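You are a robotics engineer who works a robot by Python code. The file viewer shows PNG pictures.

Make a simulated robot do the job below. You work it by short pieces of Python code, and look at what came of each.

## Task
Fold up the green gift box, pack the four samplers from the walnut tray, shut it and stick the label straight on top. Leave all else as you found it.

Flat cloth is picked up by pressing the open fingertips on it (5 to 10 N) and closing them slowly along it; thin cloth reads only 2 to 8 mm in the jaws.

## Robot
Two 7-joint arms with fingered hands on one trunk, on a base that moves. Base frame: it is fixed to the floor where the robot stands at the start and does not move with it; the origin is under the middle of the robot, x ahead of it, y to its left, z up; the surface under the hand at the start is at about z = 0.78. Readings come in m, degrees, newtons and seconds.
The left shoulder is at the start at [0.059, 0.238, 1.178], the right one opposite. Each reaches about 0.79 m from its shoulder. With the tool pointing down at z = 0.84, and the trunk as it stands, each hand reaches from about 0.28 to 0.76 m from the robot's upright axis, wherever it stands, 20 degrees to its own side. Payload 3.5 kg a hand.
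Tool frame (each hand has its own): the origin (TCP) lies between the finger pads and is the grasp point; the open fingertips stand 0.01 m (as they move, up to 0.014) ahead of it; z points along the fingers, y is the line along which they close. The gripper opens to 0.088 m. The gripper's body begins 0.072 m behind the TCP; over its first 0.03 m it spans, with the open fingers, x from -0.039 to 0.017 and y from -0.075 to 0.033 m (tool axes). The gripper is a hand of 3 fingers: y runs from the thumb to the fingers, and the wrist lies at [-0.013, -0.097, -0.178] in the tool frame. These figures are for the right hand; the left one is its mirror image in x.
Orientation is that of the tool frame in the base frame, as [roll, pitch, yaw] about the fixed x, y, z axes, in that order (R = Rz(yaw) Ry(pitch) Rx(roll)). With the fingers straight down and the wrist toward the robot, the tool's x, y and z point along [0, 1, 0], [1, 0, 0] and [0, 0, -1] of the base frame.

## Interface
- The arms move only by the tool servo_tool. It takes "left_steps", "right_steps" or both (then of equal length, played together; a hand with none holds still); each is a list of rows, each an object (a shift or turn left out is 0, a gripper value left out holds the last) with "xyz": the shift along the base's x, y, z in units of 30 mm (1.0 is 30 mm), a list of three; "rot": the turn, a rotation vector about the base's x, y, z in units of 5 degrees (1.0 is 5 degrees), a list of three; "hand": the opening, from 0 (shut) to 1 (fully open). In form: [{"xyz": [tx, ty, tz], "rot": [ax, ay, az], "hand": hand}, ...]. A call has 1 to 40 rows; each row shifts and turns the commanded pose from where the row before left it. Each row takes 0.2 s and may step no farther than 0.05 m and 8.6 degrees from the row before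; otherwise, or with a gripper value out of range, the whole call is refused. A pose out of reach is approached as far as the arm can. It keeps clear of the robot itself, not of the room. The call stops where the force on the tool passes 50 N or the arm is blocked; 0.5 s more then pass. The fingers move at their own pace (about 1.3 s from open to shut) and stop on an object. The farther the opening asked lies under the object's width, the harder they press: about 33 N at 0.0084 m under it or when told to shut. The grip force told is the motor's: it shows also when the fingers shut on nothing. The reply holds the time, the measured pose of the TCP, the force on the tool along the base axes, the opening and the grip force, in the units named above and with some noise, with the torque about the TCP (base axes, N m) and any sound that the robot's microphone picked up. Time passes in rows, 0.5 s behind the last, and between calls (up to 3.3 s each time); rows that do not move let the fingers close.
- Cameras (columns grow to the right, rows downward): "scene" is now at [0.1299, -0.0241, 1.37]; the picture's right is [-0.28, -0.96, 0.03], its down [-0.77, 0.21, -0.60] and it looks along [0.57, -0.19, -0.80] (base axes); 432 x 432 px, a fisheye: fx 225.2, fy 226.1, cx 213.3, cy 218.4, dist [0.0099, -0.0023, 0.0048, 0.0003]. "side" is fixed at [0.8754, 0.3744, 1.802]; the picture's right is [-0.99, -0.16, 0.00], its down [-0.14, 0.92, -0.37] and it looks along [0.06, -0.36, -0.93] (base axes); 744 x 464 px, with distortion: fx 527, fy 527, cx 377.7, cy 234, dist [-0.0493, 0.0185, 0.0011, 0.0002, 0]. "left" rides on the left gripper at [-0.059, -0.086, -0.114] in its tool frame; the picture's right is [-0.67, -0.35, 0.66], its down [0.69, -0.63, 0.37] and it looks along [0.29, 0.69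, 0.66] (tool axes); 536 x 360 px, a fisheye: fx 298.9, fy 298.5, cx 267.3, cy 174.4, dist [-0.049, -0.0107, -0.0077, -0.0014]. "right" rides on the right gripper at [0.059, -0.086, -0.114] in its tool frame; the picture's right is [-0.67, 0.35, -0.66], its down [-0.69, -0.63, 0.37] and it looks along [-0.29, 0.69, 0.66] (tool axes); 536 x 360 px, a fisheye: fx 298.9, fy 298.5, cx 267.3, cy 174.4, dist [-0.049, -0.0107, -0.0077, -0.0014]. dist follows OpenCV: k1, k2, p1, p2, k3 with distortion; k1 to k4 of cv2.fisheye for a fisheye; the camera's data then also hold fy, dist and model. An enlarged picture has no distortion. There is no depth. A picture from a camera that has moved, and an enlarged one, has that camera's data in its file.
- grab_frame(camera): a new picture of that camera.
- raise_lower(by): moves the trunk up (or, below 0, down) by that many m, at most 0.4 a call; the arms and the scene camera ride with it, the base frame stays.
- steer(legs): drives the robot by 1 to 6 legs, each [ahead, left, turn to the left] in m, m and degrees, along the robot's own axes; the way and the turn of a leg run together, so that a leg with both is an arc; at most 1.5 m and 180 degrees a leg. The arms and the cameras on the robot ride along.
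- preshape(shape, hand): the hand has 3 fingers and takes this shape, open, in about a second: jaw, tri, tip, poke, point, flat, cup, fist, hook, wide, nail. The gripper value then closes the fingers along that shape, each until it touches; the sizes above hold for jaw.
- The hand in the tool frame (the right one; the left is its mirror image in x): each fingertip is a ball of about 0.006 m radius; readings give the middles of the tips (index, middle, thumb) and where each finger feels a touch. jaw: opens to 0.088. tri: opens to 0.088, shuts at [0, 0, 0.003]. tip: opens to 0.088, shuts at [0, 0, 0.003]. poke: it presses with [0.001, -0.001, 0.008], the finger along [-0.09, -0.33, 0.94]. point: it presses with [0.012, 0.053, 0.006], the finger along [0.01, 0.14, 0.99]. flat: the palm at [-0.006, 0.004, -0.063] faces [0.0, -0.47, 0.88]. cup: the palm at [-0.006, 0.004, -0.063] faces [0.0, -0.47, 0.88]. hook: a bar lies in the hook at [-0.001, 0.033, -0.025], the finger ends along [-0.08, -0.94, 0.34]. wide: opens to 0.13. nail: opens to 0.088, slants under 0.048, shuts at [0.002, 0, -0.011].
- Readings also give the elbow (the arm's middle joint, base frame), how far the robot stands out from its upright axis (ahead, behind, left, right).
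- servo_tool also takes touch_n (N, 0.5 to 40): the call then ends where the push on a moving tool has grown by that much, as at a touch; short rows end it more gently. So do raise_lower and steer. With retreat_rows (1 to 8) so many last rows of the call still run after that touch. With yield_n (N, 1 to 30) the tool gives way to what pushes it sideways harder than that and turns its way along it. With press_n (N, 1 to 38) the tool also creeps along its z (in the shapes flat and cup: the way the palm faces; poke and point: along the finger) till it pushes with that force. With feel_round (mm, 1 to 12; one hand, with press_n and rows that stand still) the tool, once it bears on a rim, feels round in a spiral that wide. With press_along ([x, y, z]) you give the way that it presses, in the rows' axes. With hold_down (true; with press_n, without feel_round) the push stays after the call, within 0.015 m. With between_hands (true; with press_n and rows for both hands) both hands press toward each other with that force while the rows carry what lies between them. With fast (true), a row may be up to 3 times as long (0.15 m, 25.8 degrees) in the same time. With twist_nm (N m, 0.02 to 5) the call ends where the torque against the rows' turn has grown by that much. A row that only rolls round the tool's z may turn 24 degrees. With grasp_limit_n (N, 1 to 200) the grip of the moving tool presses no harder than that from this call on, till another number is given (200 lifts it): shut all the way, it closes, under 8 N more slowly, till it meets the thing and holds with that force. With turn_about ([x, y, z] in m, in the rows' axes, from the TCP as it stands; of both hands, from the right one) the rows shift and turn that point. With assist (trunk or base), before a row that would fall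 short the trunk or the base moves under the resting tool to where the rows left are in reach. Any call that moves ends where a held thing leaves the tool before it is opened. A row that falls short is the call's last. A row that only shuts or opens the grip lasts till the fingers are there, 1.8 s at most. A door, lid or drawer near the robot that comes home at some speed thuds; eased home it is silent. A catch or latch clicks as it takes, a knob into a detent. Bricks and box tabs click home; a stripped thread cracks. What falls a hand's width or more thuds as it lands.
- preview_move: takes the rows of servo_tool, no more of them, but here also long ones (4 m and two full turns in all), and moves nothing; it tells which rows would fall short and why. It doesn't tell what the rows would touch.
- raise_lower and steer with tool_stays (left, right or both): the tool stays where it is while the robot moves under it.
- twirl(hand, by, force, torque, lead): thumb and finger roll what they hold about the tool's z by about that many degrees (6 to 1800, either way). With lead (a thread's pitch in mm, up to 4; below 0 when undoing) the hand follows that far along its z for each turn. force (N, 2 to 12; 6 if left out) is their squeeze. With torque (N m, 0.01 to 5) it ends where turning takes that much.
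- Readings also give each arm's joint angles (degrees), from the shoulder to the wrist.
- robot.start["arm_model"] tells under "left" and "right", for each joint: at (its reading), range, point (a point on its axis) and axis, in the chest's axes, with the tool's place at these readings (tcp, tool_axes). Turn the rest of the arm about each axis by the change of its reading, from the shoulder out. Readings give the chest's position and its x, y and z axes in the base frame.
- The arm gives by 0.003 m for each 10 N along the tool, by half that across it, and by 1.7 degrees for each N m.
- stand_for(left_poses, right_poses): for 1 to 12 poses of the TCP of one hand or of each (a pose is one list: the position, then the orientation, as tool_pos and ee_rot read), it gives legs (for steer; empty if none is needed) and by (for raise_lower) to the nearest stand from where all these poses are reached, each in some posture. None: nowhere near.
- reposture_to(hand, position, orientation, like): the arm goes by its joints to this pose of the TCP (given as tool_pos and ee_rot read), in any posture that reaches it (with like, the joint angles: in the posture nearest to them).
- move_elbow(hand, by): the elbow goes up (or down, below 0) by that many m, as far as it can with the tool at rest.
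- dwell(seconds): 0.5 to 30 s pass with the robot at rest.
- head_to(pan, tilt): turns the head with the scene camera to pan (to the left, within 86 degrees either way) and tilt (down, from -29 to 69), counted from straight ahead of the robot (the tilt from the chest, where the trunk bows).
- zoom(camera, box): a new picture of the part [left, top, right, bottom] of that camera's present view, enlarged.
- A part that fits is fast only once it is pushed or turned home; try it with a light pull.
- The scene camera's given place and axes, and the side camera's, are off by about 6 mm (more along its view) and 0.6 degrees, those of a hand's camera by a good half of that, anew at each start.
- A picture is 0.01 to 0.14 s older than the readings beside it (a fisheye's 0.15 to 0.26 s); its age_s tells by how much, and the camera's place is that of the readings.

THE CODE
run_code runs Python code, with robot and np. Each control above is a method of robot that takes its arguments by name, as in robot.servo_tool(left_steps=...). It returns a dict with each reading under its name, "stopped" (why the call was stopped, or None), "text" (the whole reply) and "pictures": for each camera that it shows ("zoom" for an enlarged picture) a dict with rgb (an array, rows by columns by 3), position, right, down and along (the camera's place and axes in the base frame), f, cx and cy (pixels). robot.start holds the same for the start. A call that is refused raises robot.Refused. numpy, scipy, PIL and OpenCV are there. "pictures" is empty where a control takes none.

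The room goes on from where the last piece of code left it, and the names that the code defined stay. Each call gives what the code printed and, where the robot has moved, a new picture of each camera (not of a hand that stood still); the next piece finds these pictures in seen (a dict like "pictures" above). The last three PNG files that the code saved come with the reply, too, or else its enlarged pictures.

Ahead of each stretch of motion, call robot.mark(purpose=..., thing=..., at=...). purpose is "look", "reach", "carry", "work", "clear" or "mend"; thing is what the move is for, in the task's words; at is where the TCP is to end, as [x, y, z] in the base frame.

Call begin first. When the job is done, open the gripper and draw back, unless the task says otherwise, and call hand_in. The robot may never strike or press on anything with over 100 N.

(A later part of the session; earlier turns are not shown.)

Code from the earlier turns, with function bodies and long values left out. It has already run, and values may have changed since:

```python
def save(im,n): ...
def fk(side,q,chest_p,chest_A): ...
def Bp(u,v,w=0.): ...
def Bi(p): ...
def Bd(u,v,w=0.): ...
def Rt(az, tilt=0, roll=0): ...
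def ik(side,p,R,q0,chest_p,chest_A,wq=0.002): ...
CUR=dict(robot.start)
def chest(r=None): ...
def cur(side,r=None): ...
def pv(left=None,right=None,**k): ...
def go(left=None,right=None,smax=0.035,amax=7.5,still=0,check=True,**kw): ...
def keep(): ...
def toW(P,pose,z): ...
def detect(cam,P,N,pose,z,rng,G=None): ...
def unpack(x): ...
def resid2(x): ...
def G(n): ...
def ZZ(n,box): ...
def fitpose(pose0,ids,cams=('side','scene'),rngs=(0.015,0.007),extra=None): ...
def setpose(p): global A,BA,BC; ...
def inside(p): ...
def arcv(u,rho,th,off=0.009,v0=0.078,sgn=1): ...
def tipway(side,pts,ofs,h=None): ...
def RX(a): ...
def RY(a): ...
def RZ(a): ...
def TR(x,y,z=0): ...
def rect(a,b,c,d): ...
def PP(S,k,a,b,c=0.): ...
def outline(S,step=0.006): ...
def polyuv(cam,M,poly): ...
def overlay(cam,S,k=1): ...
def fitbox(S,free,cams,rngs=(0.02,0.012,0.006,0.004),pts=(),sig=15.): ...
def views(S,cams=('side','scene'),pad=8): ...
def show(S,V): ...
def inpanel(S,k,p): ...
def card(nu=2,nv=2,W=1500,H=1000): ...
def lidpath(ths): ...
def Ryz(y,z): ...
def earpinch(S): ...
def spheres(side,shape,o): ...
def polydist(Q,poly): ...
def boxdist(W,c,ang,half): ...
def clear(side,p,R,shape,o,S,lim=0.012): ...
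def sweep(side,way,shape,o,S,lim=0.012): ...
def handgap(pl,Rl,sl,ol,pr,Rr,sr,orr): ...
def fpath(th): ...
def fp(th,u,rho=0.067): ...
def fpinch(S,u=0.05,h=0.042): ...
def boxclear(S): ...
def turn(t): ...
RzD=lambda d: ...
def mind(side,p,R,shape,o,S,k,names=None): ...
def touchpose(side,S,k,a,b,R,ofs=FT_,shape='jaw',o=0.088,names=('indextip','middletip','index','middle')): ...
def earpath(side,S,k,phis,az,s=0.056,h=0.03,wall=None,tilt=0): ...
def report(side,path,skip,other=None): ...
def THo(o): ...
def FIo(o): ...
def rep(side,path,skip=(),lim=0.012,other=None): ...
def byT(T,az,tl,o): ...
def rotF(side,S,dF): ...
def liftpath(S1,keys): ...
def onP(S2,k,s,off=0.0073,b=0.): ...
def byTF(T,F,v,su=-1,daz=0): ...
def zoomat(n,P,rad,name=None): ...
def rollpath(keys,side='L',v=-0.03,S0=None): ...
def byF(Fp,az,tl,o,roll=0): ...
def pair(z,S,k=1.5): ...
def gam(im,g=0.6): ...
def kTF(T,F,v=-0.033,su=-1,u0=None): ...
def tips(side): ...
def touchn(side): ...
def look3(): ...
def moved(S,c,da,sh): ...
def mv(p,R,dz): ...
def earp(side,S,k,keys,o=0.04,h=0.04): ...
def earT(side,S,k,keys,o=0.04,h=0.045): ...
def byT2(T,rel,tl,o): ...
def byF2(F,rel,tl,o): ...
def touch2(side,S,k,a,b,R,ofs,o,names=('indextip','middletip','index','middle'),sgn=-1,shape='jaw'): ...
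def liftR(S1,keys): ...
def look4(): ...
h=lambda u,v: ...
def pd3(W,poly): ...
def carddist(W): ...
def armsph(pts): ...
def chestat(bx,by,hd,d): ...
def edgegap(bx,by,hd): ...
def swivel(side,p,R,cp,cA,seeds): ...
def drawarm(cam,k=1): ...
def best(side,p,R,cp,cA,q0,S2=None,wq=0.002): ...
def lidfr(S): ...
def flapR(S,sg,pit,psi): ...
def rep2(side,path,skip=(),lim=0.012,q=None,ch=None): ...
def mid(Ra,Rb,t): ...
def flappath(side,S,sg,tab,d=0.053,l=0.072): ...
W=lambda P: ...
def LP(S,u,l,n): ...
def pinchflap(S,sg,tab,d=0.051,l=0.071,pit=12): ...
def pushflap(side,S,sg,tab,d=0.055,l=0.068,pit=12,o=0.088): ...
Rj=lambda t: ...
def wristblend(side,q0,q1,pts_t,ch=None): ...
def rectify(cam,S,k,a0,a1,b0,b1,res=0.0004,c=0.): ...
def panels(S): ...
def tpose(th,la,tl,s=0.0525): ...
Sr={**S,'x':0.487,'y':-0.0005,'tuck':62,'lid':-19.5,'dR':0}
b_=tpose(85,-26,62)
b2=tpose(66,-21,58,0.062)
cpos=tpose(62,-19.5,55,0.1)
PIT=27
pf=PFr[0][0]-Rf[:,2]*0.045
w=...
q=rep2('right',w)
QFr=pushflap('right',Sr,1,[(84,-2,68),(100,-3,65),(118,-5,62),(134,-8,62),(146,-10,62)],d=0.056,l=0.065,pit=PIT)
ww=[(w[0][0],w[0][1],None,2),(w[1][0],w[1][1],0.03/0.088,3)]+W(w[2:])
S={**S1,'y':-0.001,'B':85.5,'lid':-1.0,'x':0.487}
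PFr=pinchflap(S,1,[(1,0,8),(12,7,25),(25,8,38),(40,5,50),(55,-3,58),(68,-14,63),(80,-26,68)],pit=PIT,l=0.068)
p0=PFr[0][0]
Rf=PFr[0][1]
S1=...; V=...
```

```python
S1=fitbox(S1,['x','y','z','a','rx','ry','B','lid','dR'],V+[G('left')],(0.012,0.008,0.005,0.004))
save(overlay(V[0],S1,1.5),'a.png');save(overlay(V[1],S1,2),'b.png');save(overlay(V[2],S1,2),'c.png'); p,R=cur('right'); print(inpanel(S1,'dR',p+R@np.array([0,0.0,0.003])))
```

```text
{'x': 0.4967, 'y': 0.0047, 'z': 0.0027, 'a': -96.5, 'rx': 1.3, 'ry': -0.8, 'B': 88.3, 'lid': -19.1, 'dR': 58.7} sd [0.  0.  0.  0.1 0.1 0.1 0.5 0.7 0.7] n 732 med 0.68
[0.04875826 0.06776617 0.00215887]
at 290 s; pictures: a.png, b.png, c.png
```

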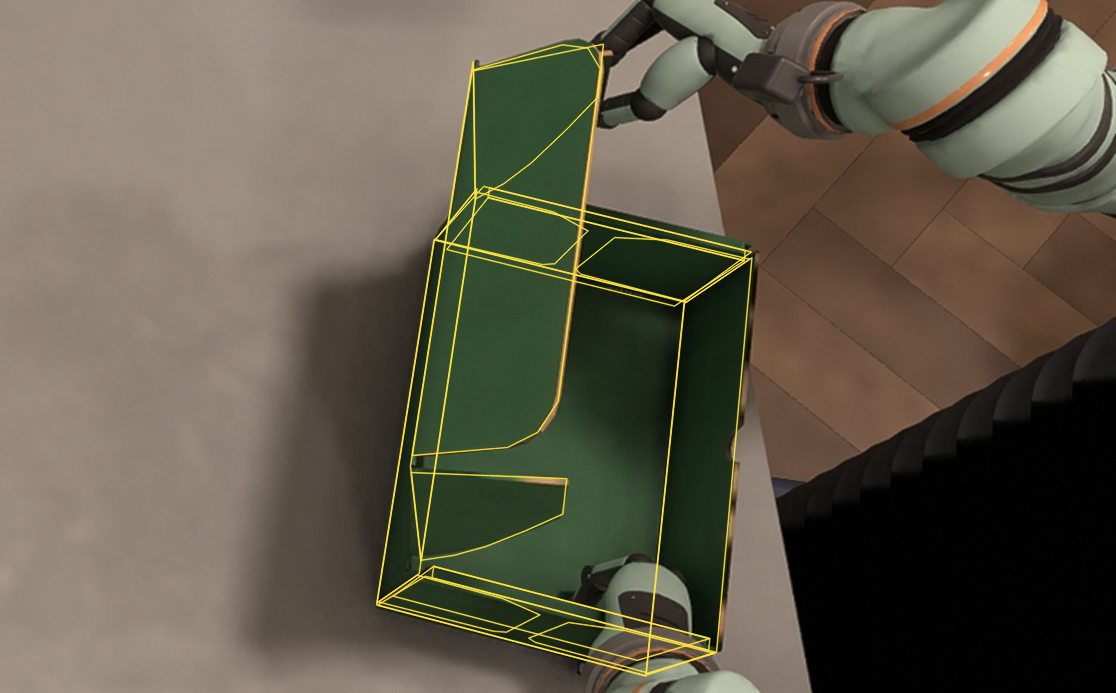

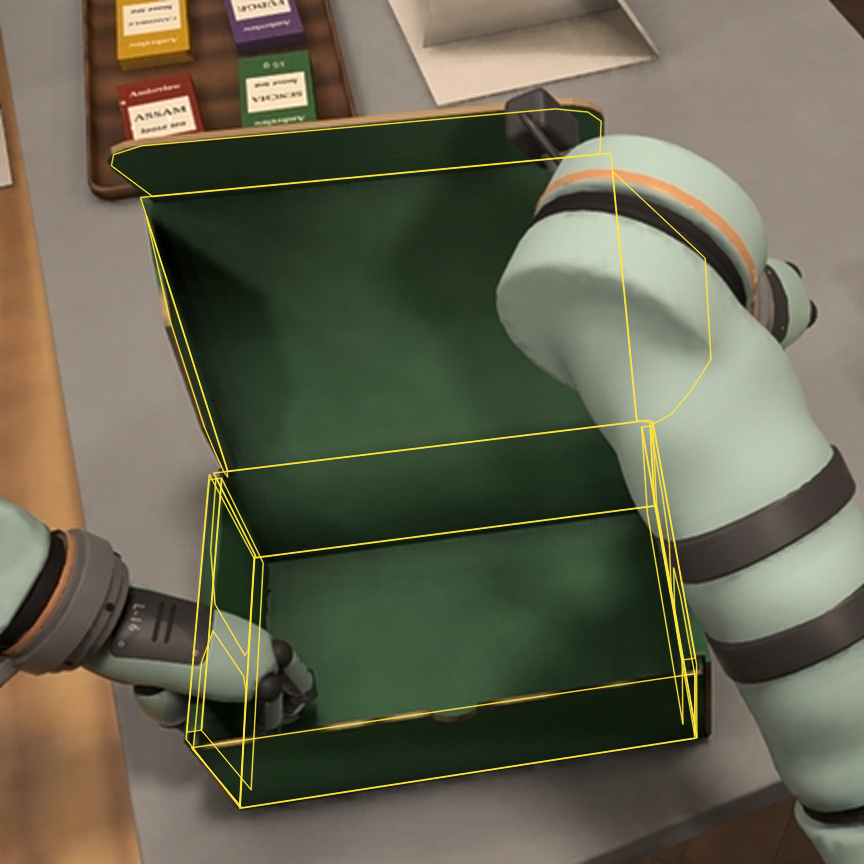

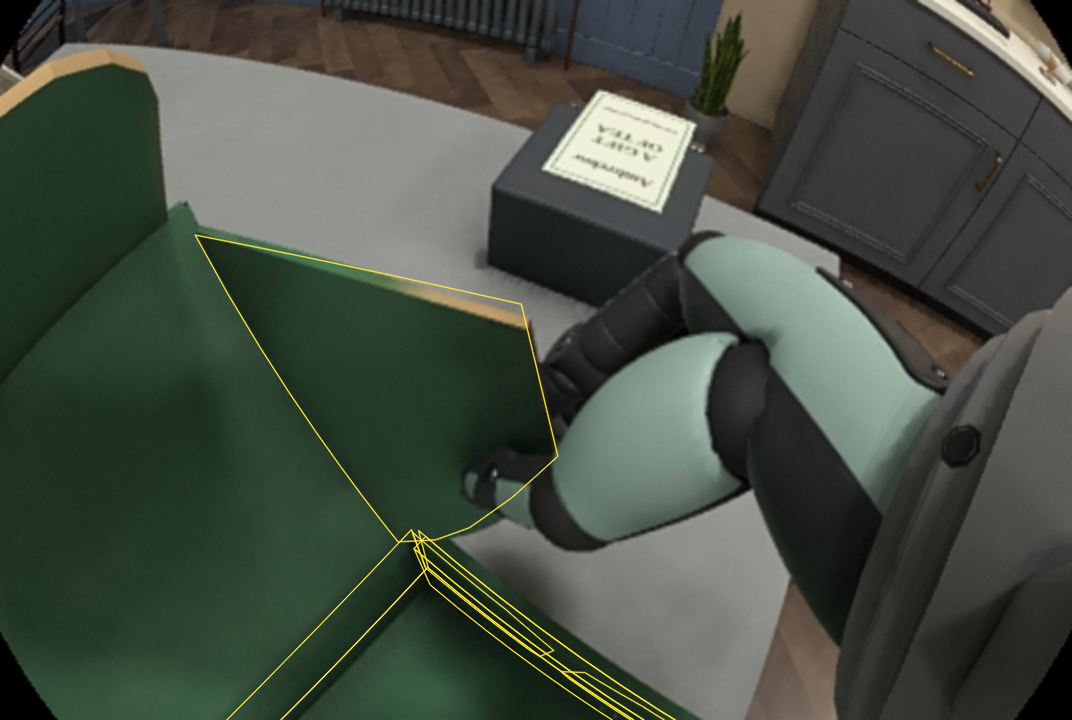

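```python
S={**S1,'y':0.0035,'z':0.0015,'rx':0.7,'ry':-0.6,'B':87.5,'lid':-14.5}; setpose([S['x'],S['y'],np.radians(S['a'])])
PF2=pinchflap(S,1,[(72,-2,64),(85,0,66)],d=0.049,l=0.068,pit=PIT)
QFr=pushflap('right',S,1,[(86,0,62),(100,0,58),(118,-1,56)],d=0.055,l=0.064,pit=PIT)
QF2=pushflap('right',S,1,[(133,-3,56),(146,-5,56)],d=0.055,l=0.064,pit=PIT)
rep2('right',PF2+QFr+QF2); pv(right=W(PF2+QFr+QF2))
r=go(right=[(p,R,None) for p,R,_,_ in PF2]+[(QFr[0][0],QFr[0][1],1.0,6)]+[(p,R,1.0) for p,R,_,_ in QFr[1:]],smax=0.011,amax=6)
S2=QFr[-1][3]; V=views(S2,('side','scene'))+[G('right'),G('left')]; S1=fitbox(S2,['x','y','a','lid','dR'],V,(0.012,0.008,0.005,0.004)); S1=fitbox(S1,['x','y','z','rx','ry','a','lid','dR'],V,(0.005,0.004))
save(overlay(V[0],S1,1.5),'a.png');save(overlay(V[2],S1,2),'b.png')
p,R=cur('right'); print([None if t is None else inpanel(S1,'dR',p+R@np.array(t)).round(4) for t in CUR['right_touch']])
```

```text
T [0.119 0.054 0.164] o 0.0 ik 0.0 [  31.    5.  -22.  111.   14. -120.  151.] elb [ 0.19 -0.24  0.91] {'index/dR': 4, 'indextip/dR': -3, 'middle/dR': 5, 'middletip/dR': -2, 'thumb/dR': 2, 'thumbtip/dR': -3} 0.221
T [0.108 0.049 0.164] o 0.0 ik 0.0 [  30.    3.  -25.  110.   10. -121.  155.] elb [ 0.19 -0.23  0.91] {'index/dR': 6, 'indextip/dR': -4, 'middle/dR': 8, 'middletip/dR': -1, 'thumb/dR': -2, 'thumbtip/dR': -3} 0.208
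T [0.034 0.001 0.173] o 0.088 ik 0.0 [  29.    0.  -29.  113.    9. -122.  155.] elb [ 0.18 -0.21  0.9 ] {'index/dR': 10, 'indextip/dR': 0, 'middletip/dR': 3} 0.144
T [ 0.025 -0.007  0.175] o 0.088 ik 0.0 [  29.    1.  -30.  115.   11. -120.  153.] elb [ 0.18 -0.22  0.9 ] {'indextip/dR': 0, 'middletip/dR': 4} 0.136
T [ 0.01  -0.006  0.176] o 0.088 ik 0.0 [  30.   -0.  -30.  113.   13. -120.  153.] elb [ 0.18 -0.21  0.91] {'indextip/dR': 0, 'middletip/dR': 6} 0.126
T [-0.004  0.003  0.177] o 0.088 ik 0.0 [  33.   -3.  -28.  109.   14. -121.  153.] elb [ 0.19 -0.19  0.91] {'indextip/dR': 0, 'middletip/dR': 6} 0.118
T [-0.014  0.014  0.177] o 0.088 ik 0.0 [  35.   -4.  -26.  104.   15. -121.  153.] elb [ 0.21 -0.18  0.92] {'indextip/dR': 0, 'middletip/dR': 6} 0.114
every row is in reach
right fingertips at the last pose, as now bent (base frame): [[0.536, -0.028, 0.947], [0.529, -0.033, 0.937], [0.529, -0.021, 0.947]]
t 292.7 stopped: None
   left_still pressing with : 32
   left_touch : [[-0.0057, 0.001, 0.0061], [0.0106, -0.0035, 0.0014], [-0.0007, -0.0117, 0.0035]]
   right_touch : [[0.0061, 0.0497, 0.0055], None, None]
   right joints allow a turn about the tool's z of : [10.0, -150.0]
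   right [0.5112, -0.0482, 0.9493] box [0.0497 0.0203 0.1693] rot [-166.5, -47.1, 16.0] F [-1.2, -1.2, 0.3] open 0.0815 grip 0.0 q [31.1, 0.7, -30.9, 113.0, 15.0, -122.7, 155.8]
{'x': 0.4984, 'y': 0.0051, 'a': -95.4, 'lid': -7.2, 'dR': 116.4} sd [0.  0.  0.  0.1 0.3] n 755 med 0.76
{'x': 0.4984, 'y': 0.0056, 'z': 0.0009, 'rx': 0.6, 'ry': 0.0, 'a': -95.3, 'lid': -7.1, 'dR': 117.2} sd [0.  0.  0.  0.1 0.1 0.1 0.1 0.3] n 766 med 0.62
[array([ 0.047 ,  0.0755, -0.0015]), None, None]
at 293 s; pictures: scene, right, side, a.png, b.png
```

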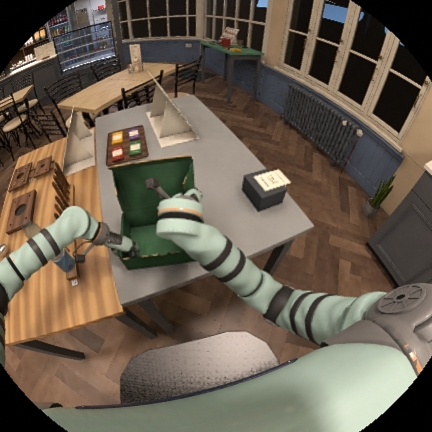

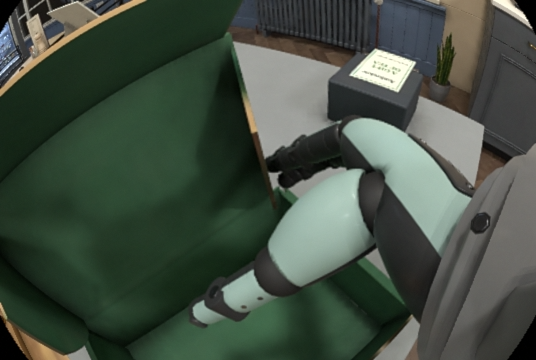

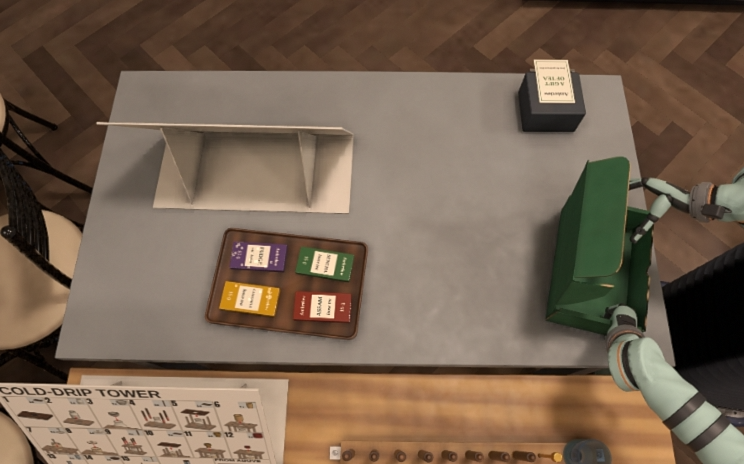

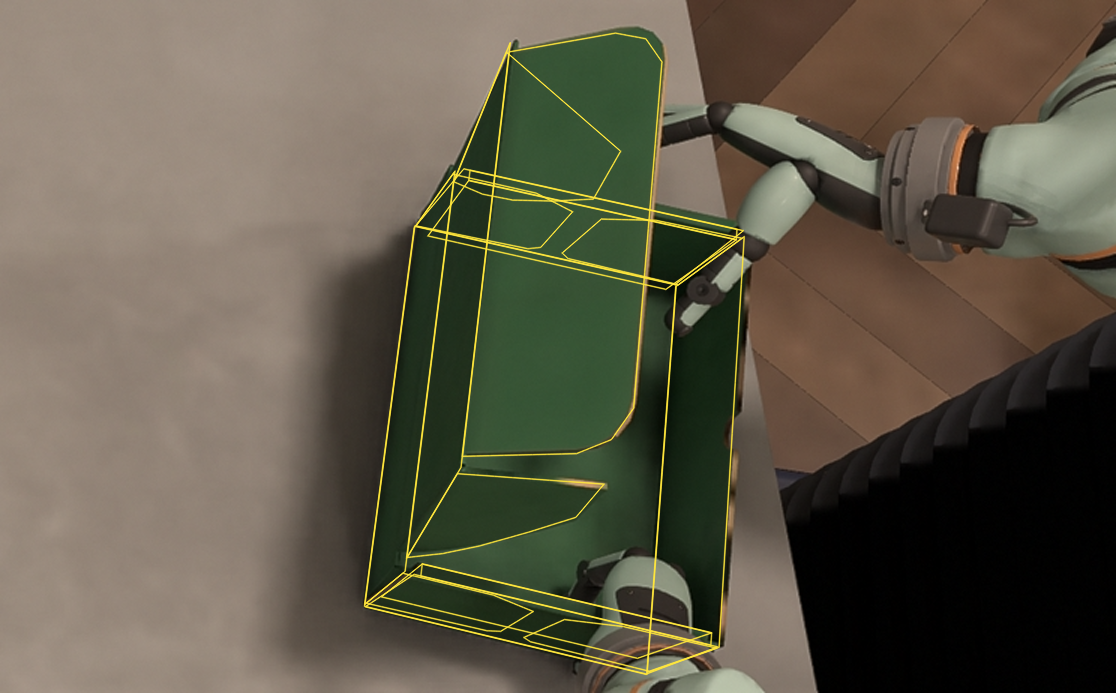

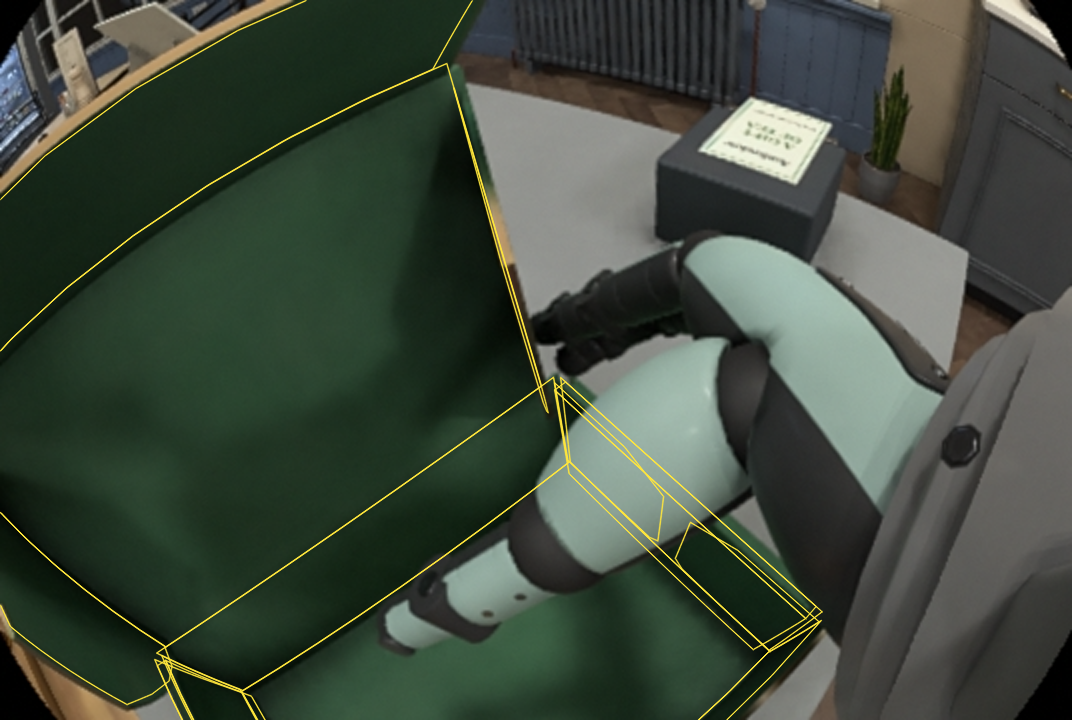

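```python
S={**S1,'y':0.0048,'lid':-7.1}; setpose([S['x'],S['y'],np.radians(S['a'])])
QF2=pushflap('right',S,1,[(128,-2,56),(141,-4,56),(153,-6,56)],d=0.056,l=0.064,pit=PIT)
r=go(right=[(p,R,None) for p,R,_,_ in QF2],smax=0.011,amax=6,still=1)
S2=QF2[-1][3]; V=views(S2,('side','scene'))+[G('right'),G('left')]; S1=fitbox(S2,['x','y','z','rx','ry','a','lid'],V,(0.008,0.005,0.004))
save(overlay(V[1],S1,2),'a.png');save(overlay(V[2],S1,2),'b.png')
p,R=cur('right'); c=[None if t is None else inpanel(S1,'lid',p+R@np.array(t)).round(4) for t in CUR['right_touch']]; print(c)
if c[0] is not None: print('flap',180-np.degrees(np.arctan2(c[0][2]-0.0012,0.1103-c[0][0])))
```

```text
t 294.5 stopped: None
   left_still pressing with : 32
   left_touch : [[-0.0059, 0.0003, 0.0058], [0.0101, -0.0027, 0.0012], [-0.0019, -0.0119, 0.0032]]
   right_touch : [[0.0077, 0.0493, 0.0077], None, None]
   right joints allow a turn about the tool's z of : [20.0, -260.0]
   right [0.5301, -0.0237, 0.9401] box [0.0254 0.0342 0.1601] rot [-166.9, -49.7, 17.9] F [-1.5, 0.2, 0.3] open 0.0871 grip 0.1 q [34.4, 2.3, -34.4, 106.6, 12.5, -115.3, 158.2]
{'x': 0.4985, 'y': 0.0059, 'z': 0.0005, 'rx': 0.2, 'ry': 0.9, 'a': -95.5, 'lid': -11.3} sd [0.  0.  0.  0.1 0.1 0.1 0.1] n 756 med 0.84
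[array([0.059 , 0.0702, 0.0281]), None, None]
flap 152.3289900706335
at 295 s; pictures: scene, right, side, a.png, b.png
```

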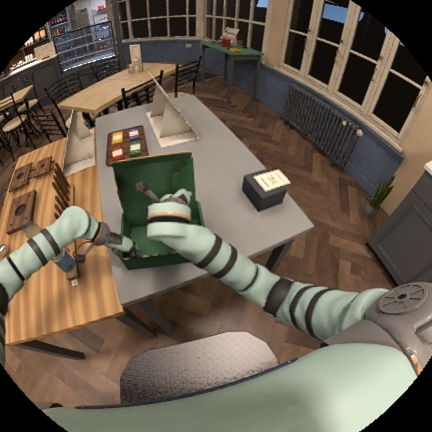

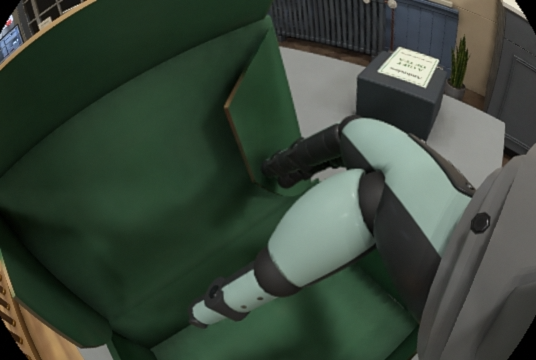

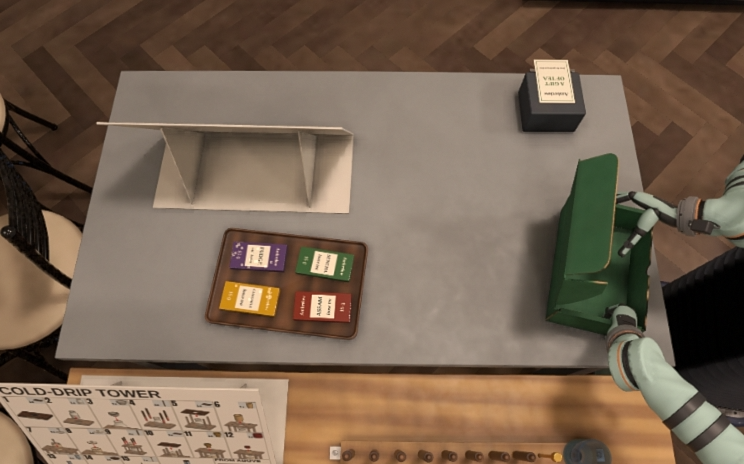

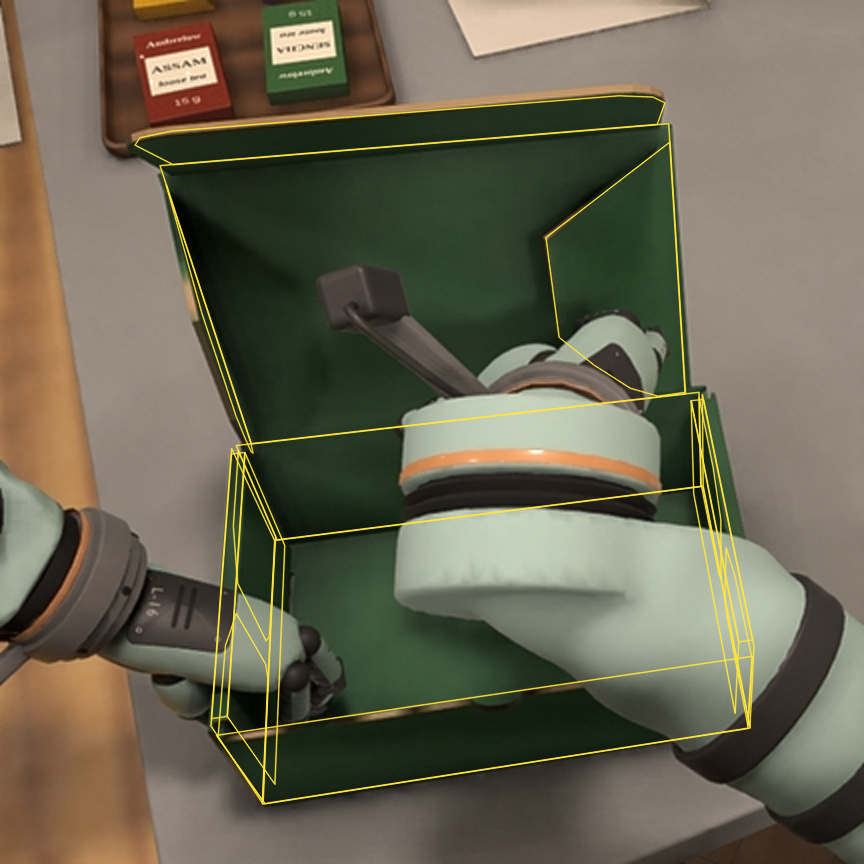

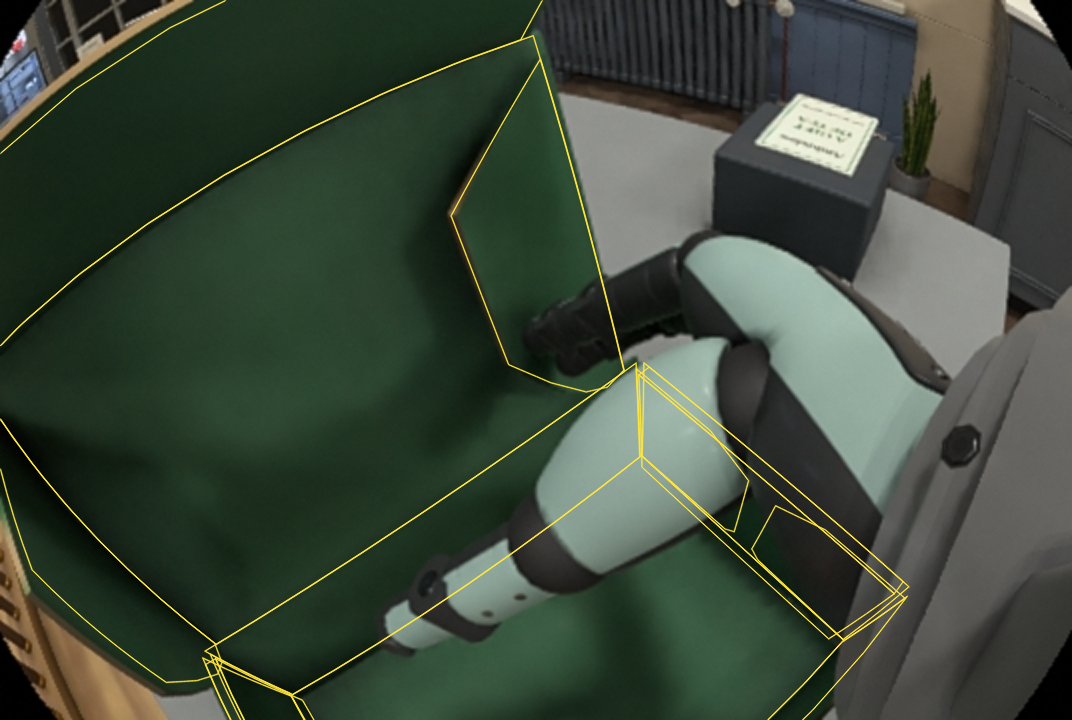

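```python
S={**S1,'z':0,'rx':0,'ry':0,'y':0.005,'lid':-3,'dR':89}; setpose([S['x'],S['y'],np.radians(S['a'])])
p,R=cur('right'); Rrest=Rt(15,25); prest=np.array([0.40,-0.36,1.0])
w=[(p+Bd(0.012,-0.03,0.008),R,0.088,S),(p+Bd(0.04,-0.07,0.025),mid(R,Rrest,0.15),0.075,S),(Bp(0.18,-0.07,0.21),mid(R,Rrest,0.55),0.075,S),(prest,Rrest,0.075,S)]
rep2('right',w); sweep('right',W(w),'jaw',0.088,S,0.012)
robot.mark(purpose='clear',thing='right dust flap of the gift box',at=prest.tolist())
r=go(right=[(a,b,None) for a,b,_,_ in w],smax=0.035,amax=7.5)
V=views(S,('side','scene'))+[G('right'),G('left')]; S1=fitbox(S,['lid','dR'],V,(0.012,0.008,0.005)); S1=fitbox(S1,['x','y','a','B','F','lid','tuck','dR','dL'],V,(0.006,0.005,0.004))
save(overlay(V[0],S1,1.5),'a.png');save(overlay(V[1],S1,2),'b.png');save(overlay(V[2],S1,2),'c.png')
```

```text
T [-0.004 -0.022  0.174] o 0.088 ik 0.0 [  30.    2.  -35.  114.   12. -120.  157.] elb [ 0.18 -0.22  0.91] {'index/dR': 7, 'middle/dR': 7, 'middletip/dR': 10} 0.11
T [ 0.033 -0.064  0.184] o 0.075 ik 0.0 [  26.    8.  -38.  127.   17. -125.  148.] elb [ 0.17 -0.25  0.9 ] {} 0.145
T [ 0.166 -0.108  0.195] o 0.075 ik 0.021 [  7. -22.  -1. 143.  16. -97.  45.] elb [ 0.07 -0.12  0.89] {} 0.272
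T [ 0.386 -0.099  0.2  ] o 0.075 ik 0.0 [   5.   24.   36.  136.   85. -101.   18.] elb [ 0.06 -0.38  0.9 ] {} 0.455
right {'middle/dR': (5, np.float64(1.3)), 'index/dR': (5, np.float64(1.5)), 'middletip/dR': (5, np.float64(1.3)), 'indextip/dR': (5, np.float64(1.5))}
NOT MOVED: right hand would fall short: row 7, 8, 9, 10, 11, 12, 13 (row 7: joint 4 at its end (1 is at the shoulder); short by 0.024 m and 7.0 degrees; another posture of the arm reaches the last pose; with assist the robot looks for a place from which the rows are in reach)
right fingertips at the last pose, as now bent (base frame): [[0.442, -0.344, 1.018], [0.447, -0.357, 1.018], [0.356, -0.372, 0.978]]
Traceback (most recent call last):
  File "code179", line 6, in <module>
    r=go(right=[(a,b,None) for a,b,_,_ in w],smax=0.035,amax=7.5)
  File "code18", line 31, in go
    if 'every row is in reach' not in t: print('NOT MOVED:',t); raise RuntimeError('out of reach')
                                                                ^^^^^^^^^^^^^^^^^^^^^^^^^^^^^^^^^^
RuntimeError: out of reach
at 295 s; pictures: scene, side
```

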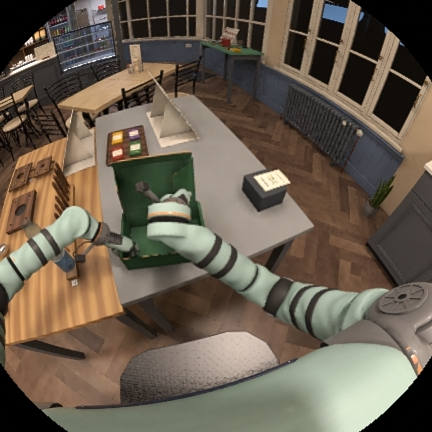

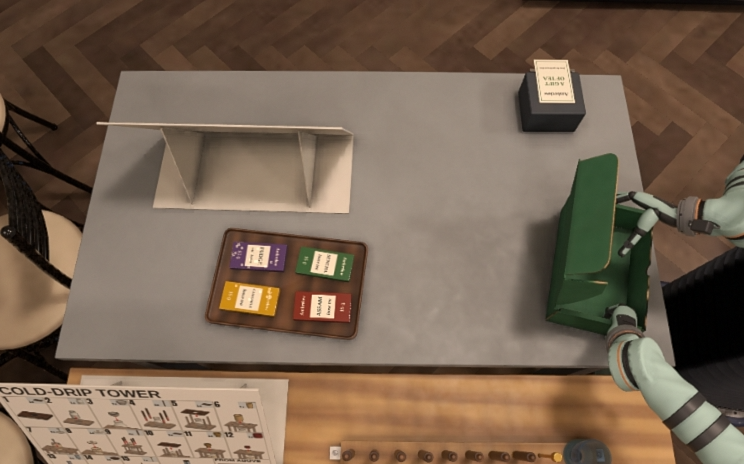

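```python
Rrest=Rt(12,15); prest=np.array([0.44,-0.39,1.0])
w=[(p+Bd(0.016,-0.03,0.006),R,0.088,S),(p+Bd(0.05,-0.062,0.012),mid(R,Rrest,0.15),0.088,S),(Bp(0.185,-0.025,0.185),mid(R,Rrest,0.55),0.088,S),(Bp(0.27,-0.005,0.2),mid(R,Rrest,0.85),0.088,S),(prest,Rrest,0.088,S)]
rep2('right',w); sweep('right',W(w),'jaw',0.088,S,0.012)
robot.mark(purpose='clear',thing='right dust flap of the gift box',at=prest.tolist())
if pv(right=[(a,b,None) for a,b,_,_ in w]):
    r=go(right=[(a,b,None) for a,b,_,_ in w],smax=0.035,amax=7.5,check=False)
    V=views(S,('side','scene'))+[G('right'),G('left')]; S1=fitbox(S,['lid','dR'],V,(0.012,0.008,0.005)); S1=fitbox(S1,['x','y','a','B','F','lid','tuck','dR','dL'],V,(0.006,0.005,0.004))
    save(overlay(V[0],S1,1.5),'a.png');save(overlay(V[1],S1,2),'b.png');save(overlay(V[2],S1,2),'c.png')
```

```text
T [-0.    -0.022  0.172] o 0.088 ik 0.0 [  30.    3.  -35.  114.   13. -119.  157.] elb [ 0.18 -0.22  0.9 ] {'index/dR': 3, 'indextip/dR': 9, 'middle/dR': 3, 'middletip/dR': 6} 0.112
T [ 0.038 -0.061  0.172] o 0.088 ik 0.0 [  26.   11.  -36.  126.   19. -122.  147.] elb [ 0.17 -0.27  0.9 ] {'index/dR': 10, 'indextip/dR': 4, 'middletip/dR': 10} 0.142
T [ 0.169 -0.071  0.173] o 0.088 ik 0.0 [  24.   43.  -26.  137.   42. -104.  115.] elb [ 0.16 -0.43  0.97] {} 0.261
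T [ 0.274 -0.052  0.185] o 0.088 ik 0.0 [ 20.  64. -14. 132.  57. -78.  77.] elb [ 0.13 -0.5   1.05] {} 0.364
T [ 0.413 -0.066  0.206] o 0.088 ik 0.0 [ -2.  66.  17. 123.  82. -69.  33.] elb [ 0.05 -0.52  1.06] {} 0.482
right {'middle/dR': (-1, np.float64(1.3)), 'index/dR': (-3, np.float64(1.5)), 'middletip/dR': (-1, np.float64(1.3)), 'indextip/dR': (-3, np.float64(1.5))}
every row is in reach
right fingertips at the last pose, as now bent (base frame): [[0.485, -0.376, 1.01], [0.49, -0.389, 1.009], [0.393, -0.401, 0.986]]
t 298.8 stopped: None
   left_still pressing with : 32
   left_touch : [[-0.0065, 0.0006, 0.0056], [0.0097, -0.0024, 0.0016], [-0.0007, -0.0119, 0.0032]]
   right joints allow a turn about the tool's z of : [80.0, 0.0]
   right [0.4393, -0.3896, 1.0006] box [ 0.3985 -0.021   0.2206] rot [164.6, -0.2, 101.9] F [0.4, -0.5, 0.6] open 0.0871 grip 0.1 q [-17.6, 92.8, 15.1, 123.2, 73.4, -38.0, 42.2]
{'lid': -8.5, 'dR': 75.7} sd [0.1 0.3] n 856 med 1.2
{'x': 0.4984, 'y': 0.0054, 'a': -95.7, 'B': 85.0, 'F': 87.4, 'lid': -3.9, 'tuck': 53.0, 'dR': 75.5, 'dL': 105.0} sd [0.  0.  0.1 0.2 0.1 0.3 0.2 0.3 0.2] n 849 med 0.71
at 299 s; pictures: scene, right, side, a.png, b.png, c.png
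```

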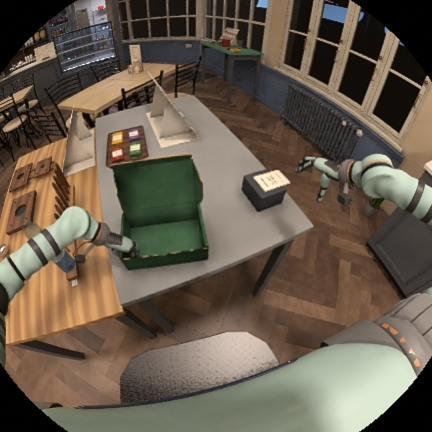

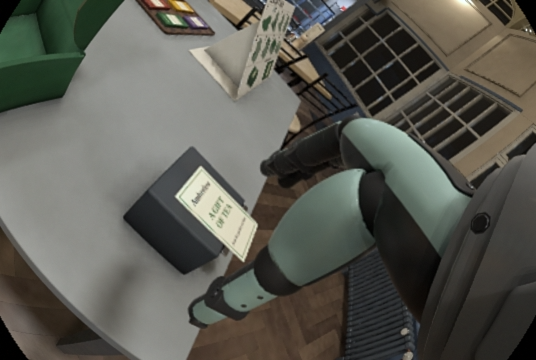

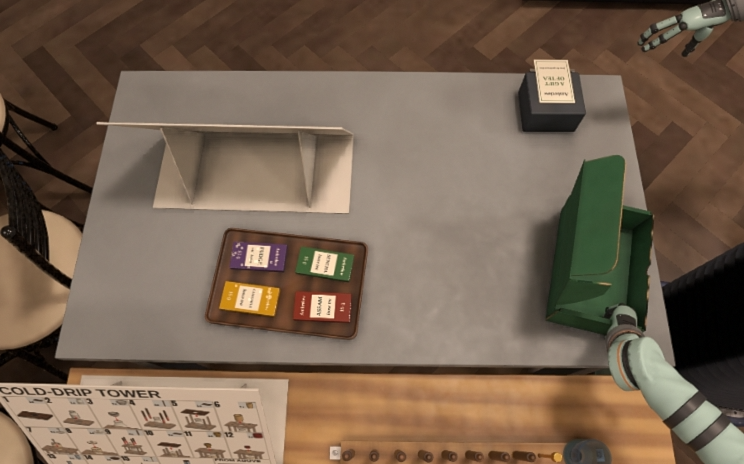

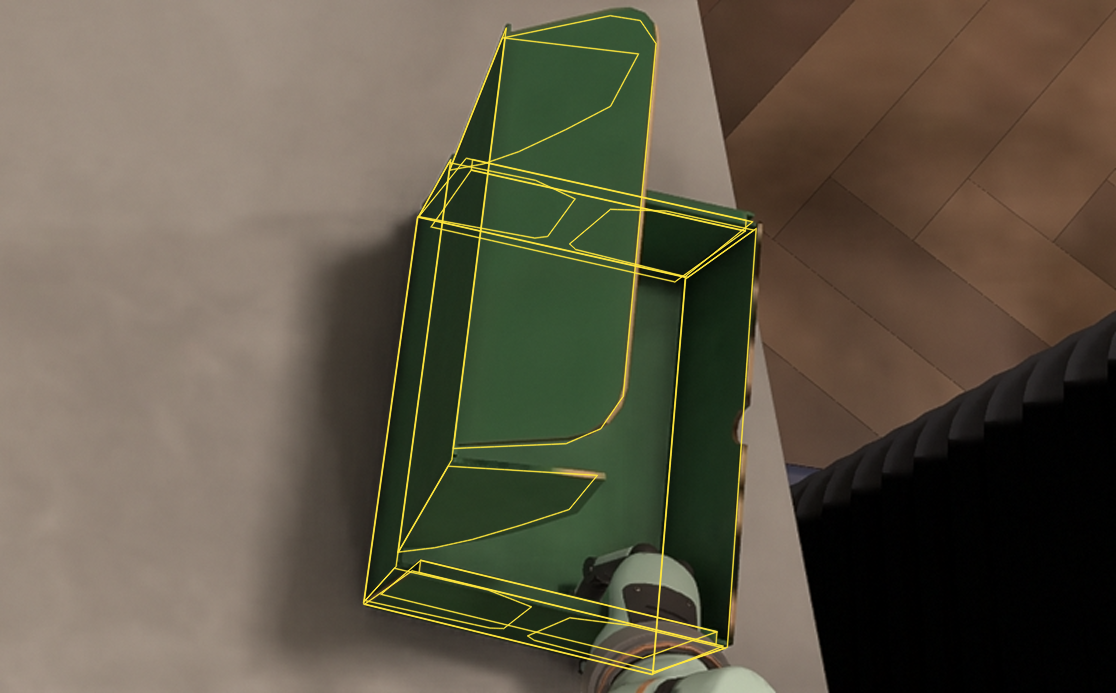

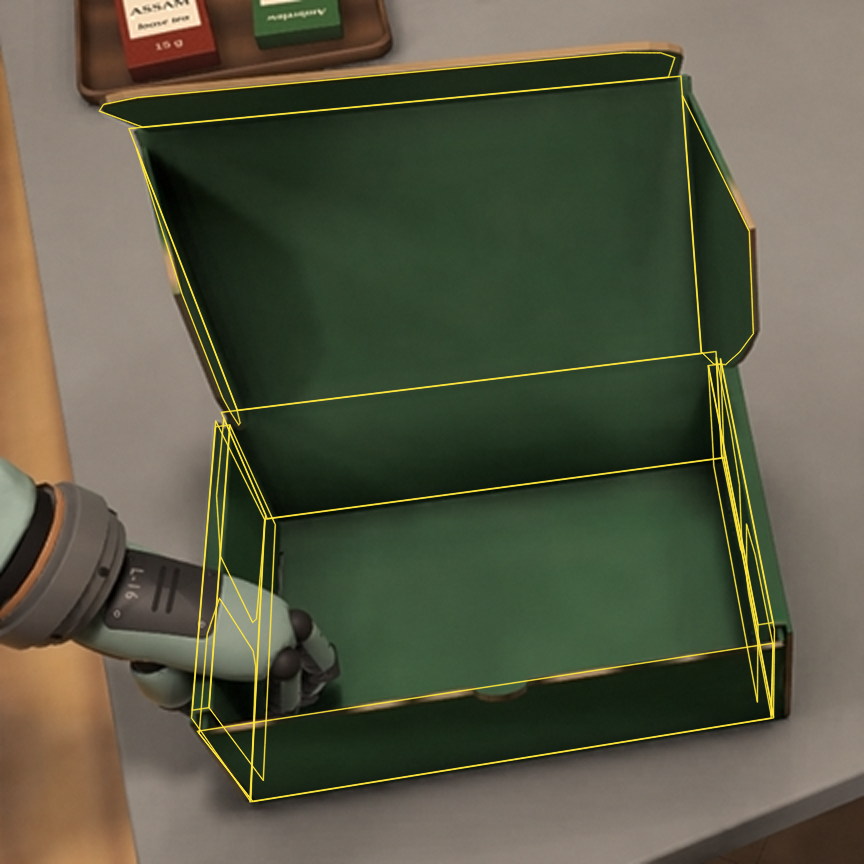

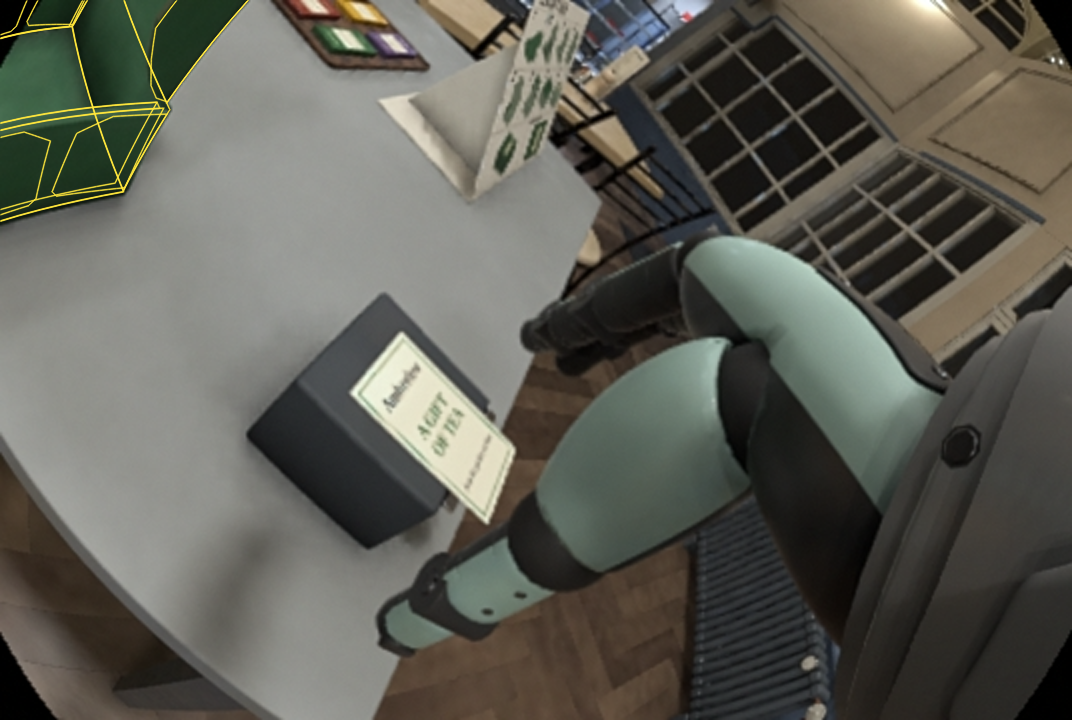

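```python
S={**S1,'y':0.004}; setpose([S['x'],S['y'],np.radians(S['a'])])
pl,Rl=cur('left'); rel=Bi(pl); print(rel)
tx,ty,ta=0.575,-0.13,5.0
da=ta-S['a']; pend=np.array([tx,ty,0])+RzD(ta)@np.array([rel[0],rel[1],0]); pend[2]=pl[2]
path=[]
for t in np.linspace(0.125,1,8):
    P=pl*(1-t)+pend*t+np.array([0.02,0,0])*np.sin(np.pi*t); S2=moved(S,pl,da*t,P-pl); path.append((P,RzD(da*t)@Rl,0.0,S2))
q=CUR['left_joint angles']; cp,cA=chest()
for P,R,_,S2 in path:
    q,e,a,pts=ik('left',P,R,q,cp,cA); print(P.round(3),round(e,3),q.round(0),pts[3].round(2),pts[5].round(2),boxclear(S2),round(S2['x'],3),round(S2['y'],3))
pv(left=[(P+[0,0,0.012],R,None) for P,R,_,_ in path])
print(fk('right',CUR['right_joint angles'],cp,cA)[2][5],CUR['right_elbow'])
```

```text
[-0.10964564 -0.0442105   0.0121    ]
[0.473 0.08  0.792] 0.0 [ 56.  42. -65.  83. 108. -57. -34.] [0.29 0.38 1.04] [0.48 0.18 0.97] ({'disp': 0.177, 'glass': 0.223, 'posts': 0.248}, np.float64(0.436)) 0.531 -0.024
[0.481 0.042 0.792] 0.0 [ 57.  38. -66.  85.  91. -51. -12.] [0.29 0.36 1.04] [0.47 0.14 0.97] ({'disp': 0.14, 'glass': 0.236, 'posts': 0.26}, np.float64(0.443)) 0.559 -0.046
[0.485 0.005 0.792] 0.0 [ 56.  32. -65.  86.  73. -53.  13.] [0.29 0.33 1.02] [0.45 0.1  0.97] ({'disp': 0.11, 'glass': 0.248, 'posts': 0.272}, np.float64(0.45)) 0.581 -0.065
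[ 0.487 -0.033  0.792] 0.0 [ 54.  24. -62.  85.  57. -61.  36.] [0.29 0.3  1.  ] [0.43 0.05 0.97] ({'disp': 0.09, 'glass': 0.262, 'posts': 0.288}, np.float64(0.456)) 0.596 -0.08
[ 0.486 -0.071  0.792] 0.0 [ 53.  15. -60.  82.  46. -70.  55.] [0.28 0.25 0.98] [ 0.42 -0.    0.97] ({'disp': 0.082, 'glass': 0.281, 'posts': 0.31}, np.float64(0.46)) 0.603 -0.093
[ 0.483 -0.108  0.792] 0.0 [ 53.   5. -59.  76.  38. -79.  72.] [0.28 0.2  0.98] [ 0.4  -0.06  0.97] ({'disp': 0.09, 'glass': 0.307, 'posts': 0.339}, np.float64(0.462)) 0.601 -0.105
[ 0.477 -0.146  0.792] 0.0 [ 55.  -6. -57.  66.  31. -87.  87.] [0.26 0.15 0.98] [ 0.38 -0.11  0.97] ({'disp': 0.099, 'glass': 0.339, 'posts': 0.375}, np.float64(0.463)) 0.591 -0.117
[ 0.47  -0.184  0.792] 0.0 [ 60. -18. -55.  49.  26. -90. 101.] [0.25 0.08 1.  ] [ 0.37 -0.17  0.97] ({'disp': 0.102, 'glass': 0.369, 'posts': 0.394}, np.float64(0.45)) 0.575 -0.13
every row is in reach
left fingertips at the last pose, as now bent (base frame): [[0.468, -0.185, 0.788], [0.468, -0.169, 0.79], [0.452, -0.182, 0.788]]
[ 0.30109014 -0.43162342  1.14834837] [0.0447, -0.5424, 1.1916]
at 299 s; pictures: scene, side
```

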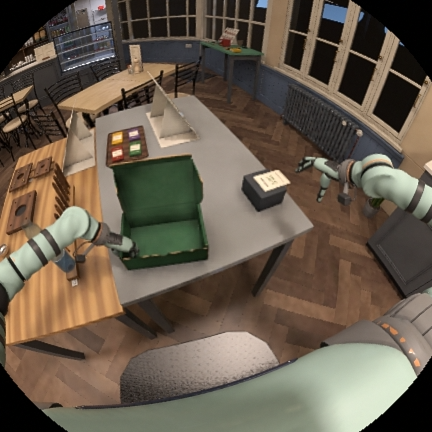

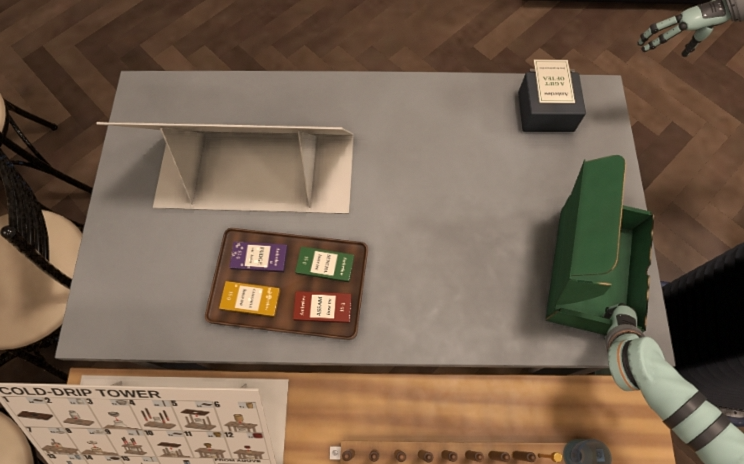

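```python
S9={**S,'x':tx,'y':ty,'a':ta}
def B9(u,v,w,S2=None): S2=S2 or S9; return np.array([S2['x'],S2['y'],0.78])+RzD(S2['a'])@np.array([u,v,w])
for u in(-0.04,0.04):
    for roll,v in((-15,0.0),(-25,-0.005),(-30,-0.005)):
        print(u,roll,[{a+'/'+b:round(d*1000) for (a,b),d in clear('left',B9(u,v,w_),Rt(ta+180,0,roll),'jaw',0.068,S9,0.015).items() if b not in('base','table') and b[0]!='e'} for w_ in(0.012,0.05,0.1)])
bx,hd,d=0.84,25,0.14; by=-0.705; cp,cA=chestat(bx,by,hd,d)
q=np.array([46,71,-13,55,67,-58,82.])
for P,R in [(np.array([1.153,0.161,0.79]),Rt(91,0,-28)),(np.array([1.1,0.14,0.84]),Rt(91,0,-28)),(np.array([0.95,0.06,0.88]),Rt(100,0,-28)),(np.array([0.85,-0.08,0.9]),Rt(125,0,-28)),(np.array([0.76,-0.18,0.91]),Rt(155,0,-28)),(B9(0.04,-0.03,0.12),Rt(185,0,-28)),(B9(0.04,-0.005,0.012),Rt(185,0,-28)),(B9(-0.04,-0.005,0.012),Rt(185,0,-28))]:
    q,e,a,pts=ik('left',P,R,q,cp,cA); Pp,rr=armsph(pts); pn=panels(S9)
    print(P.round(3),round(e,3),q.round(0),'elb',pts[3].round(2),'wr',pts[5].round(2),'card',(carddist(Pp)-rr).min().round(3),'lid',min((polydist((Pp-M[:3,3])@M[:3,:3],poly)-rr).min() for M,poly in pn.values()).round(3),{a+'/'+b:round(d*1000) for (a,b),d in clear('left',P,R,'jaw',0.056,S9,0.02).items() if b not in('base','table') and b[0]!='e'})
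```

```text
-0.04 -15 [{}, {}, {}]
-0.04 -25 [{'palm/F': 9, 'wrist/F': 11}, {}, {}]
-0.04 -30 [{'palm/F': 1, 'wrist/F': 4}, {}, {}]
0.04 -15 [{'cam/dR': -16, 'thumb/iR': 13}, {'cam/dR': -15}, {'cam/dR': 9}]
0.04 -25 [{'palm/F': 9, 'wrist/F': 11, 'cam/dR': 7, 'wrist/oR': 14, 'wrist/sR': 11, 'wrist/iR': 11, 'thumb/iR': 13}, {'cam/dR': 12, 'thumb/sR': 15, 'thumb/iR': 15}, {}]
0.04 -30 [{'palm/F': 1, 'wrist/F': 4, 'wrist/oR': 9, 'wrist/sR': 6, 'wrist/iR': 6, 'thumb/iR': 13}, {'thumb/sR': 15, 'thumb/iR': 15}, {}]
[1.153 0.161 0.79 ] 0.0 [ 49.  68. -15.  50.  65. -57.  79.] elb [ 0.87 -0.15  0.95] wr [1.06 0.06 0.94] card 0.076 lid 0.125 {}
[1.1  0.14 0.84] 0.0 [ 31.  81.  -7.  70.  74. -62.  89.] elb [ 0.79 -0.14  0.98] wr [1.01 0.04 0.99] card 0.084 lid 0.056 {}
[0.95 0.06 0.88] 0.0 [-11.  65.  47. 106.  73. -91. 104.] elb [ 0.66 -0.21  0.93] wr [ 0.87 -0.05  1.03] card 0.101 lid 0.01 {}
[ 0.85 -0.08  0.9 ] 0.001 [-65.  64.  72. 143.  78. -97. 159.] elb [ 0.55 -0.29  1.07] wr [ 0.83 -0.21  1.05] card 0.17 lid 0.125 {}
[ 0.76 -0.18  0.91] 0.054 [ -65.   47.   86.  143.  113. -123.  171.] elb [ 0.52 -0.37  1.05] wr [ 0.76 -0.22  1.1 ] card 0.242 lid 0.147 {}
[ 0.617 -0.156  0.9  ] 0.024 [ -65.   23.   79.  143.   90. -120.  171.] elb [ 0.51 -0.49  1.01] wr [ 0.67 -0.26  1.06] card 0.317 lid 0.145 {}
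[ 0.615 -0.131  0.792] 0.0 [ -22.   12.   68.  138.   63. -152.  171.] elb [ 0.62 -0.44  0.8 ] wr [ 0.72 -0.22  0.94] card 0.261 lid 0.032 {'palm/F': 4, 'wrist/F': 7, 'cam/dR': 14, 'wrist/oR': 11, 'palm/sR': 19, 'wrist/sR': 8, 'palm/iR': 19, 'wrist/iR': 8, 'thumb/iR': 15}
[ 0.536 -0.138  0.792] 0.0 [ -35.   10.   73.  131.   56. -125.  153.] elb [ 0.58 -0.49  0.84] wr [ 0.64 -0.22  0.94] card 0.309 lid 0.041 {'palm/F': 4, 'wrist/F': 7, 'index/iL': 18, 'middle/iL': 18}
at 299 s; pictures: none, as the robot has not moved
```

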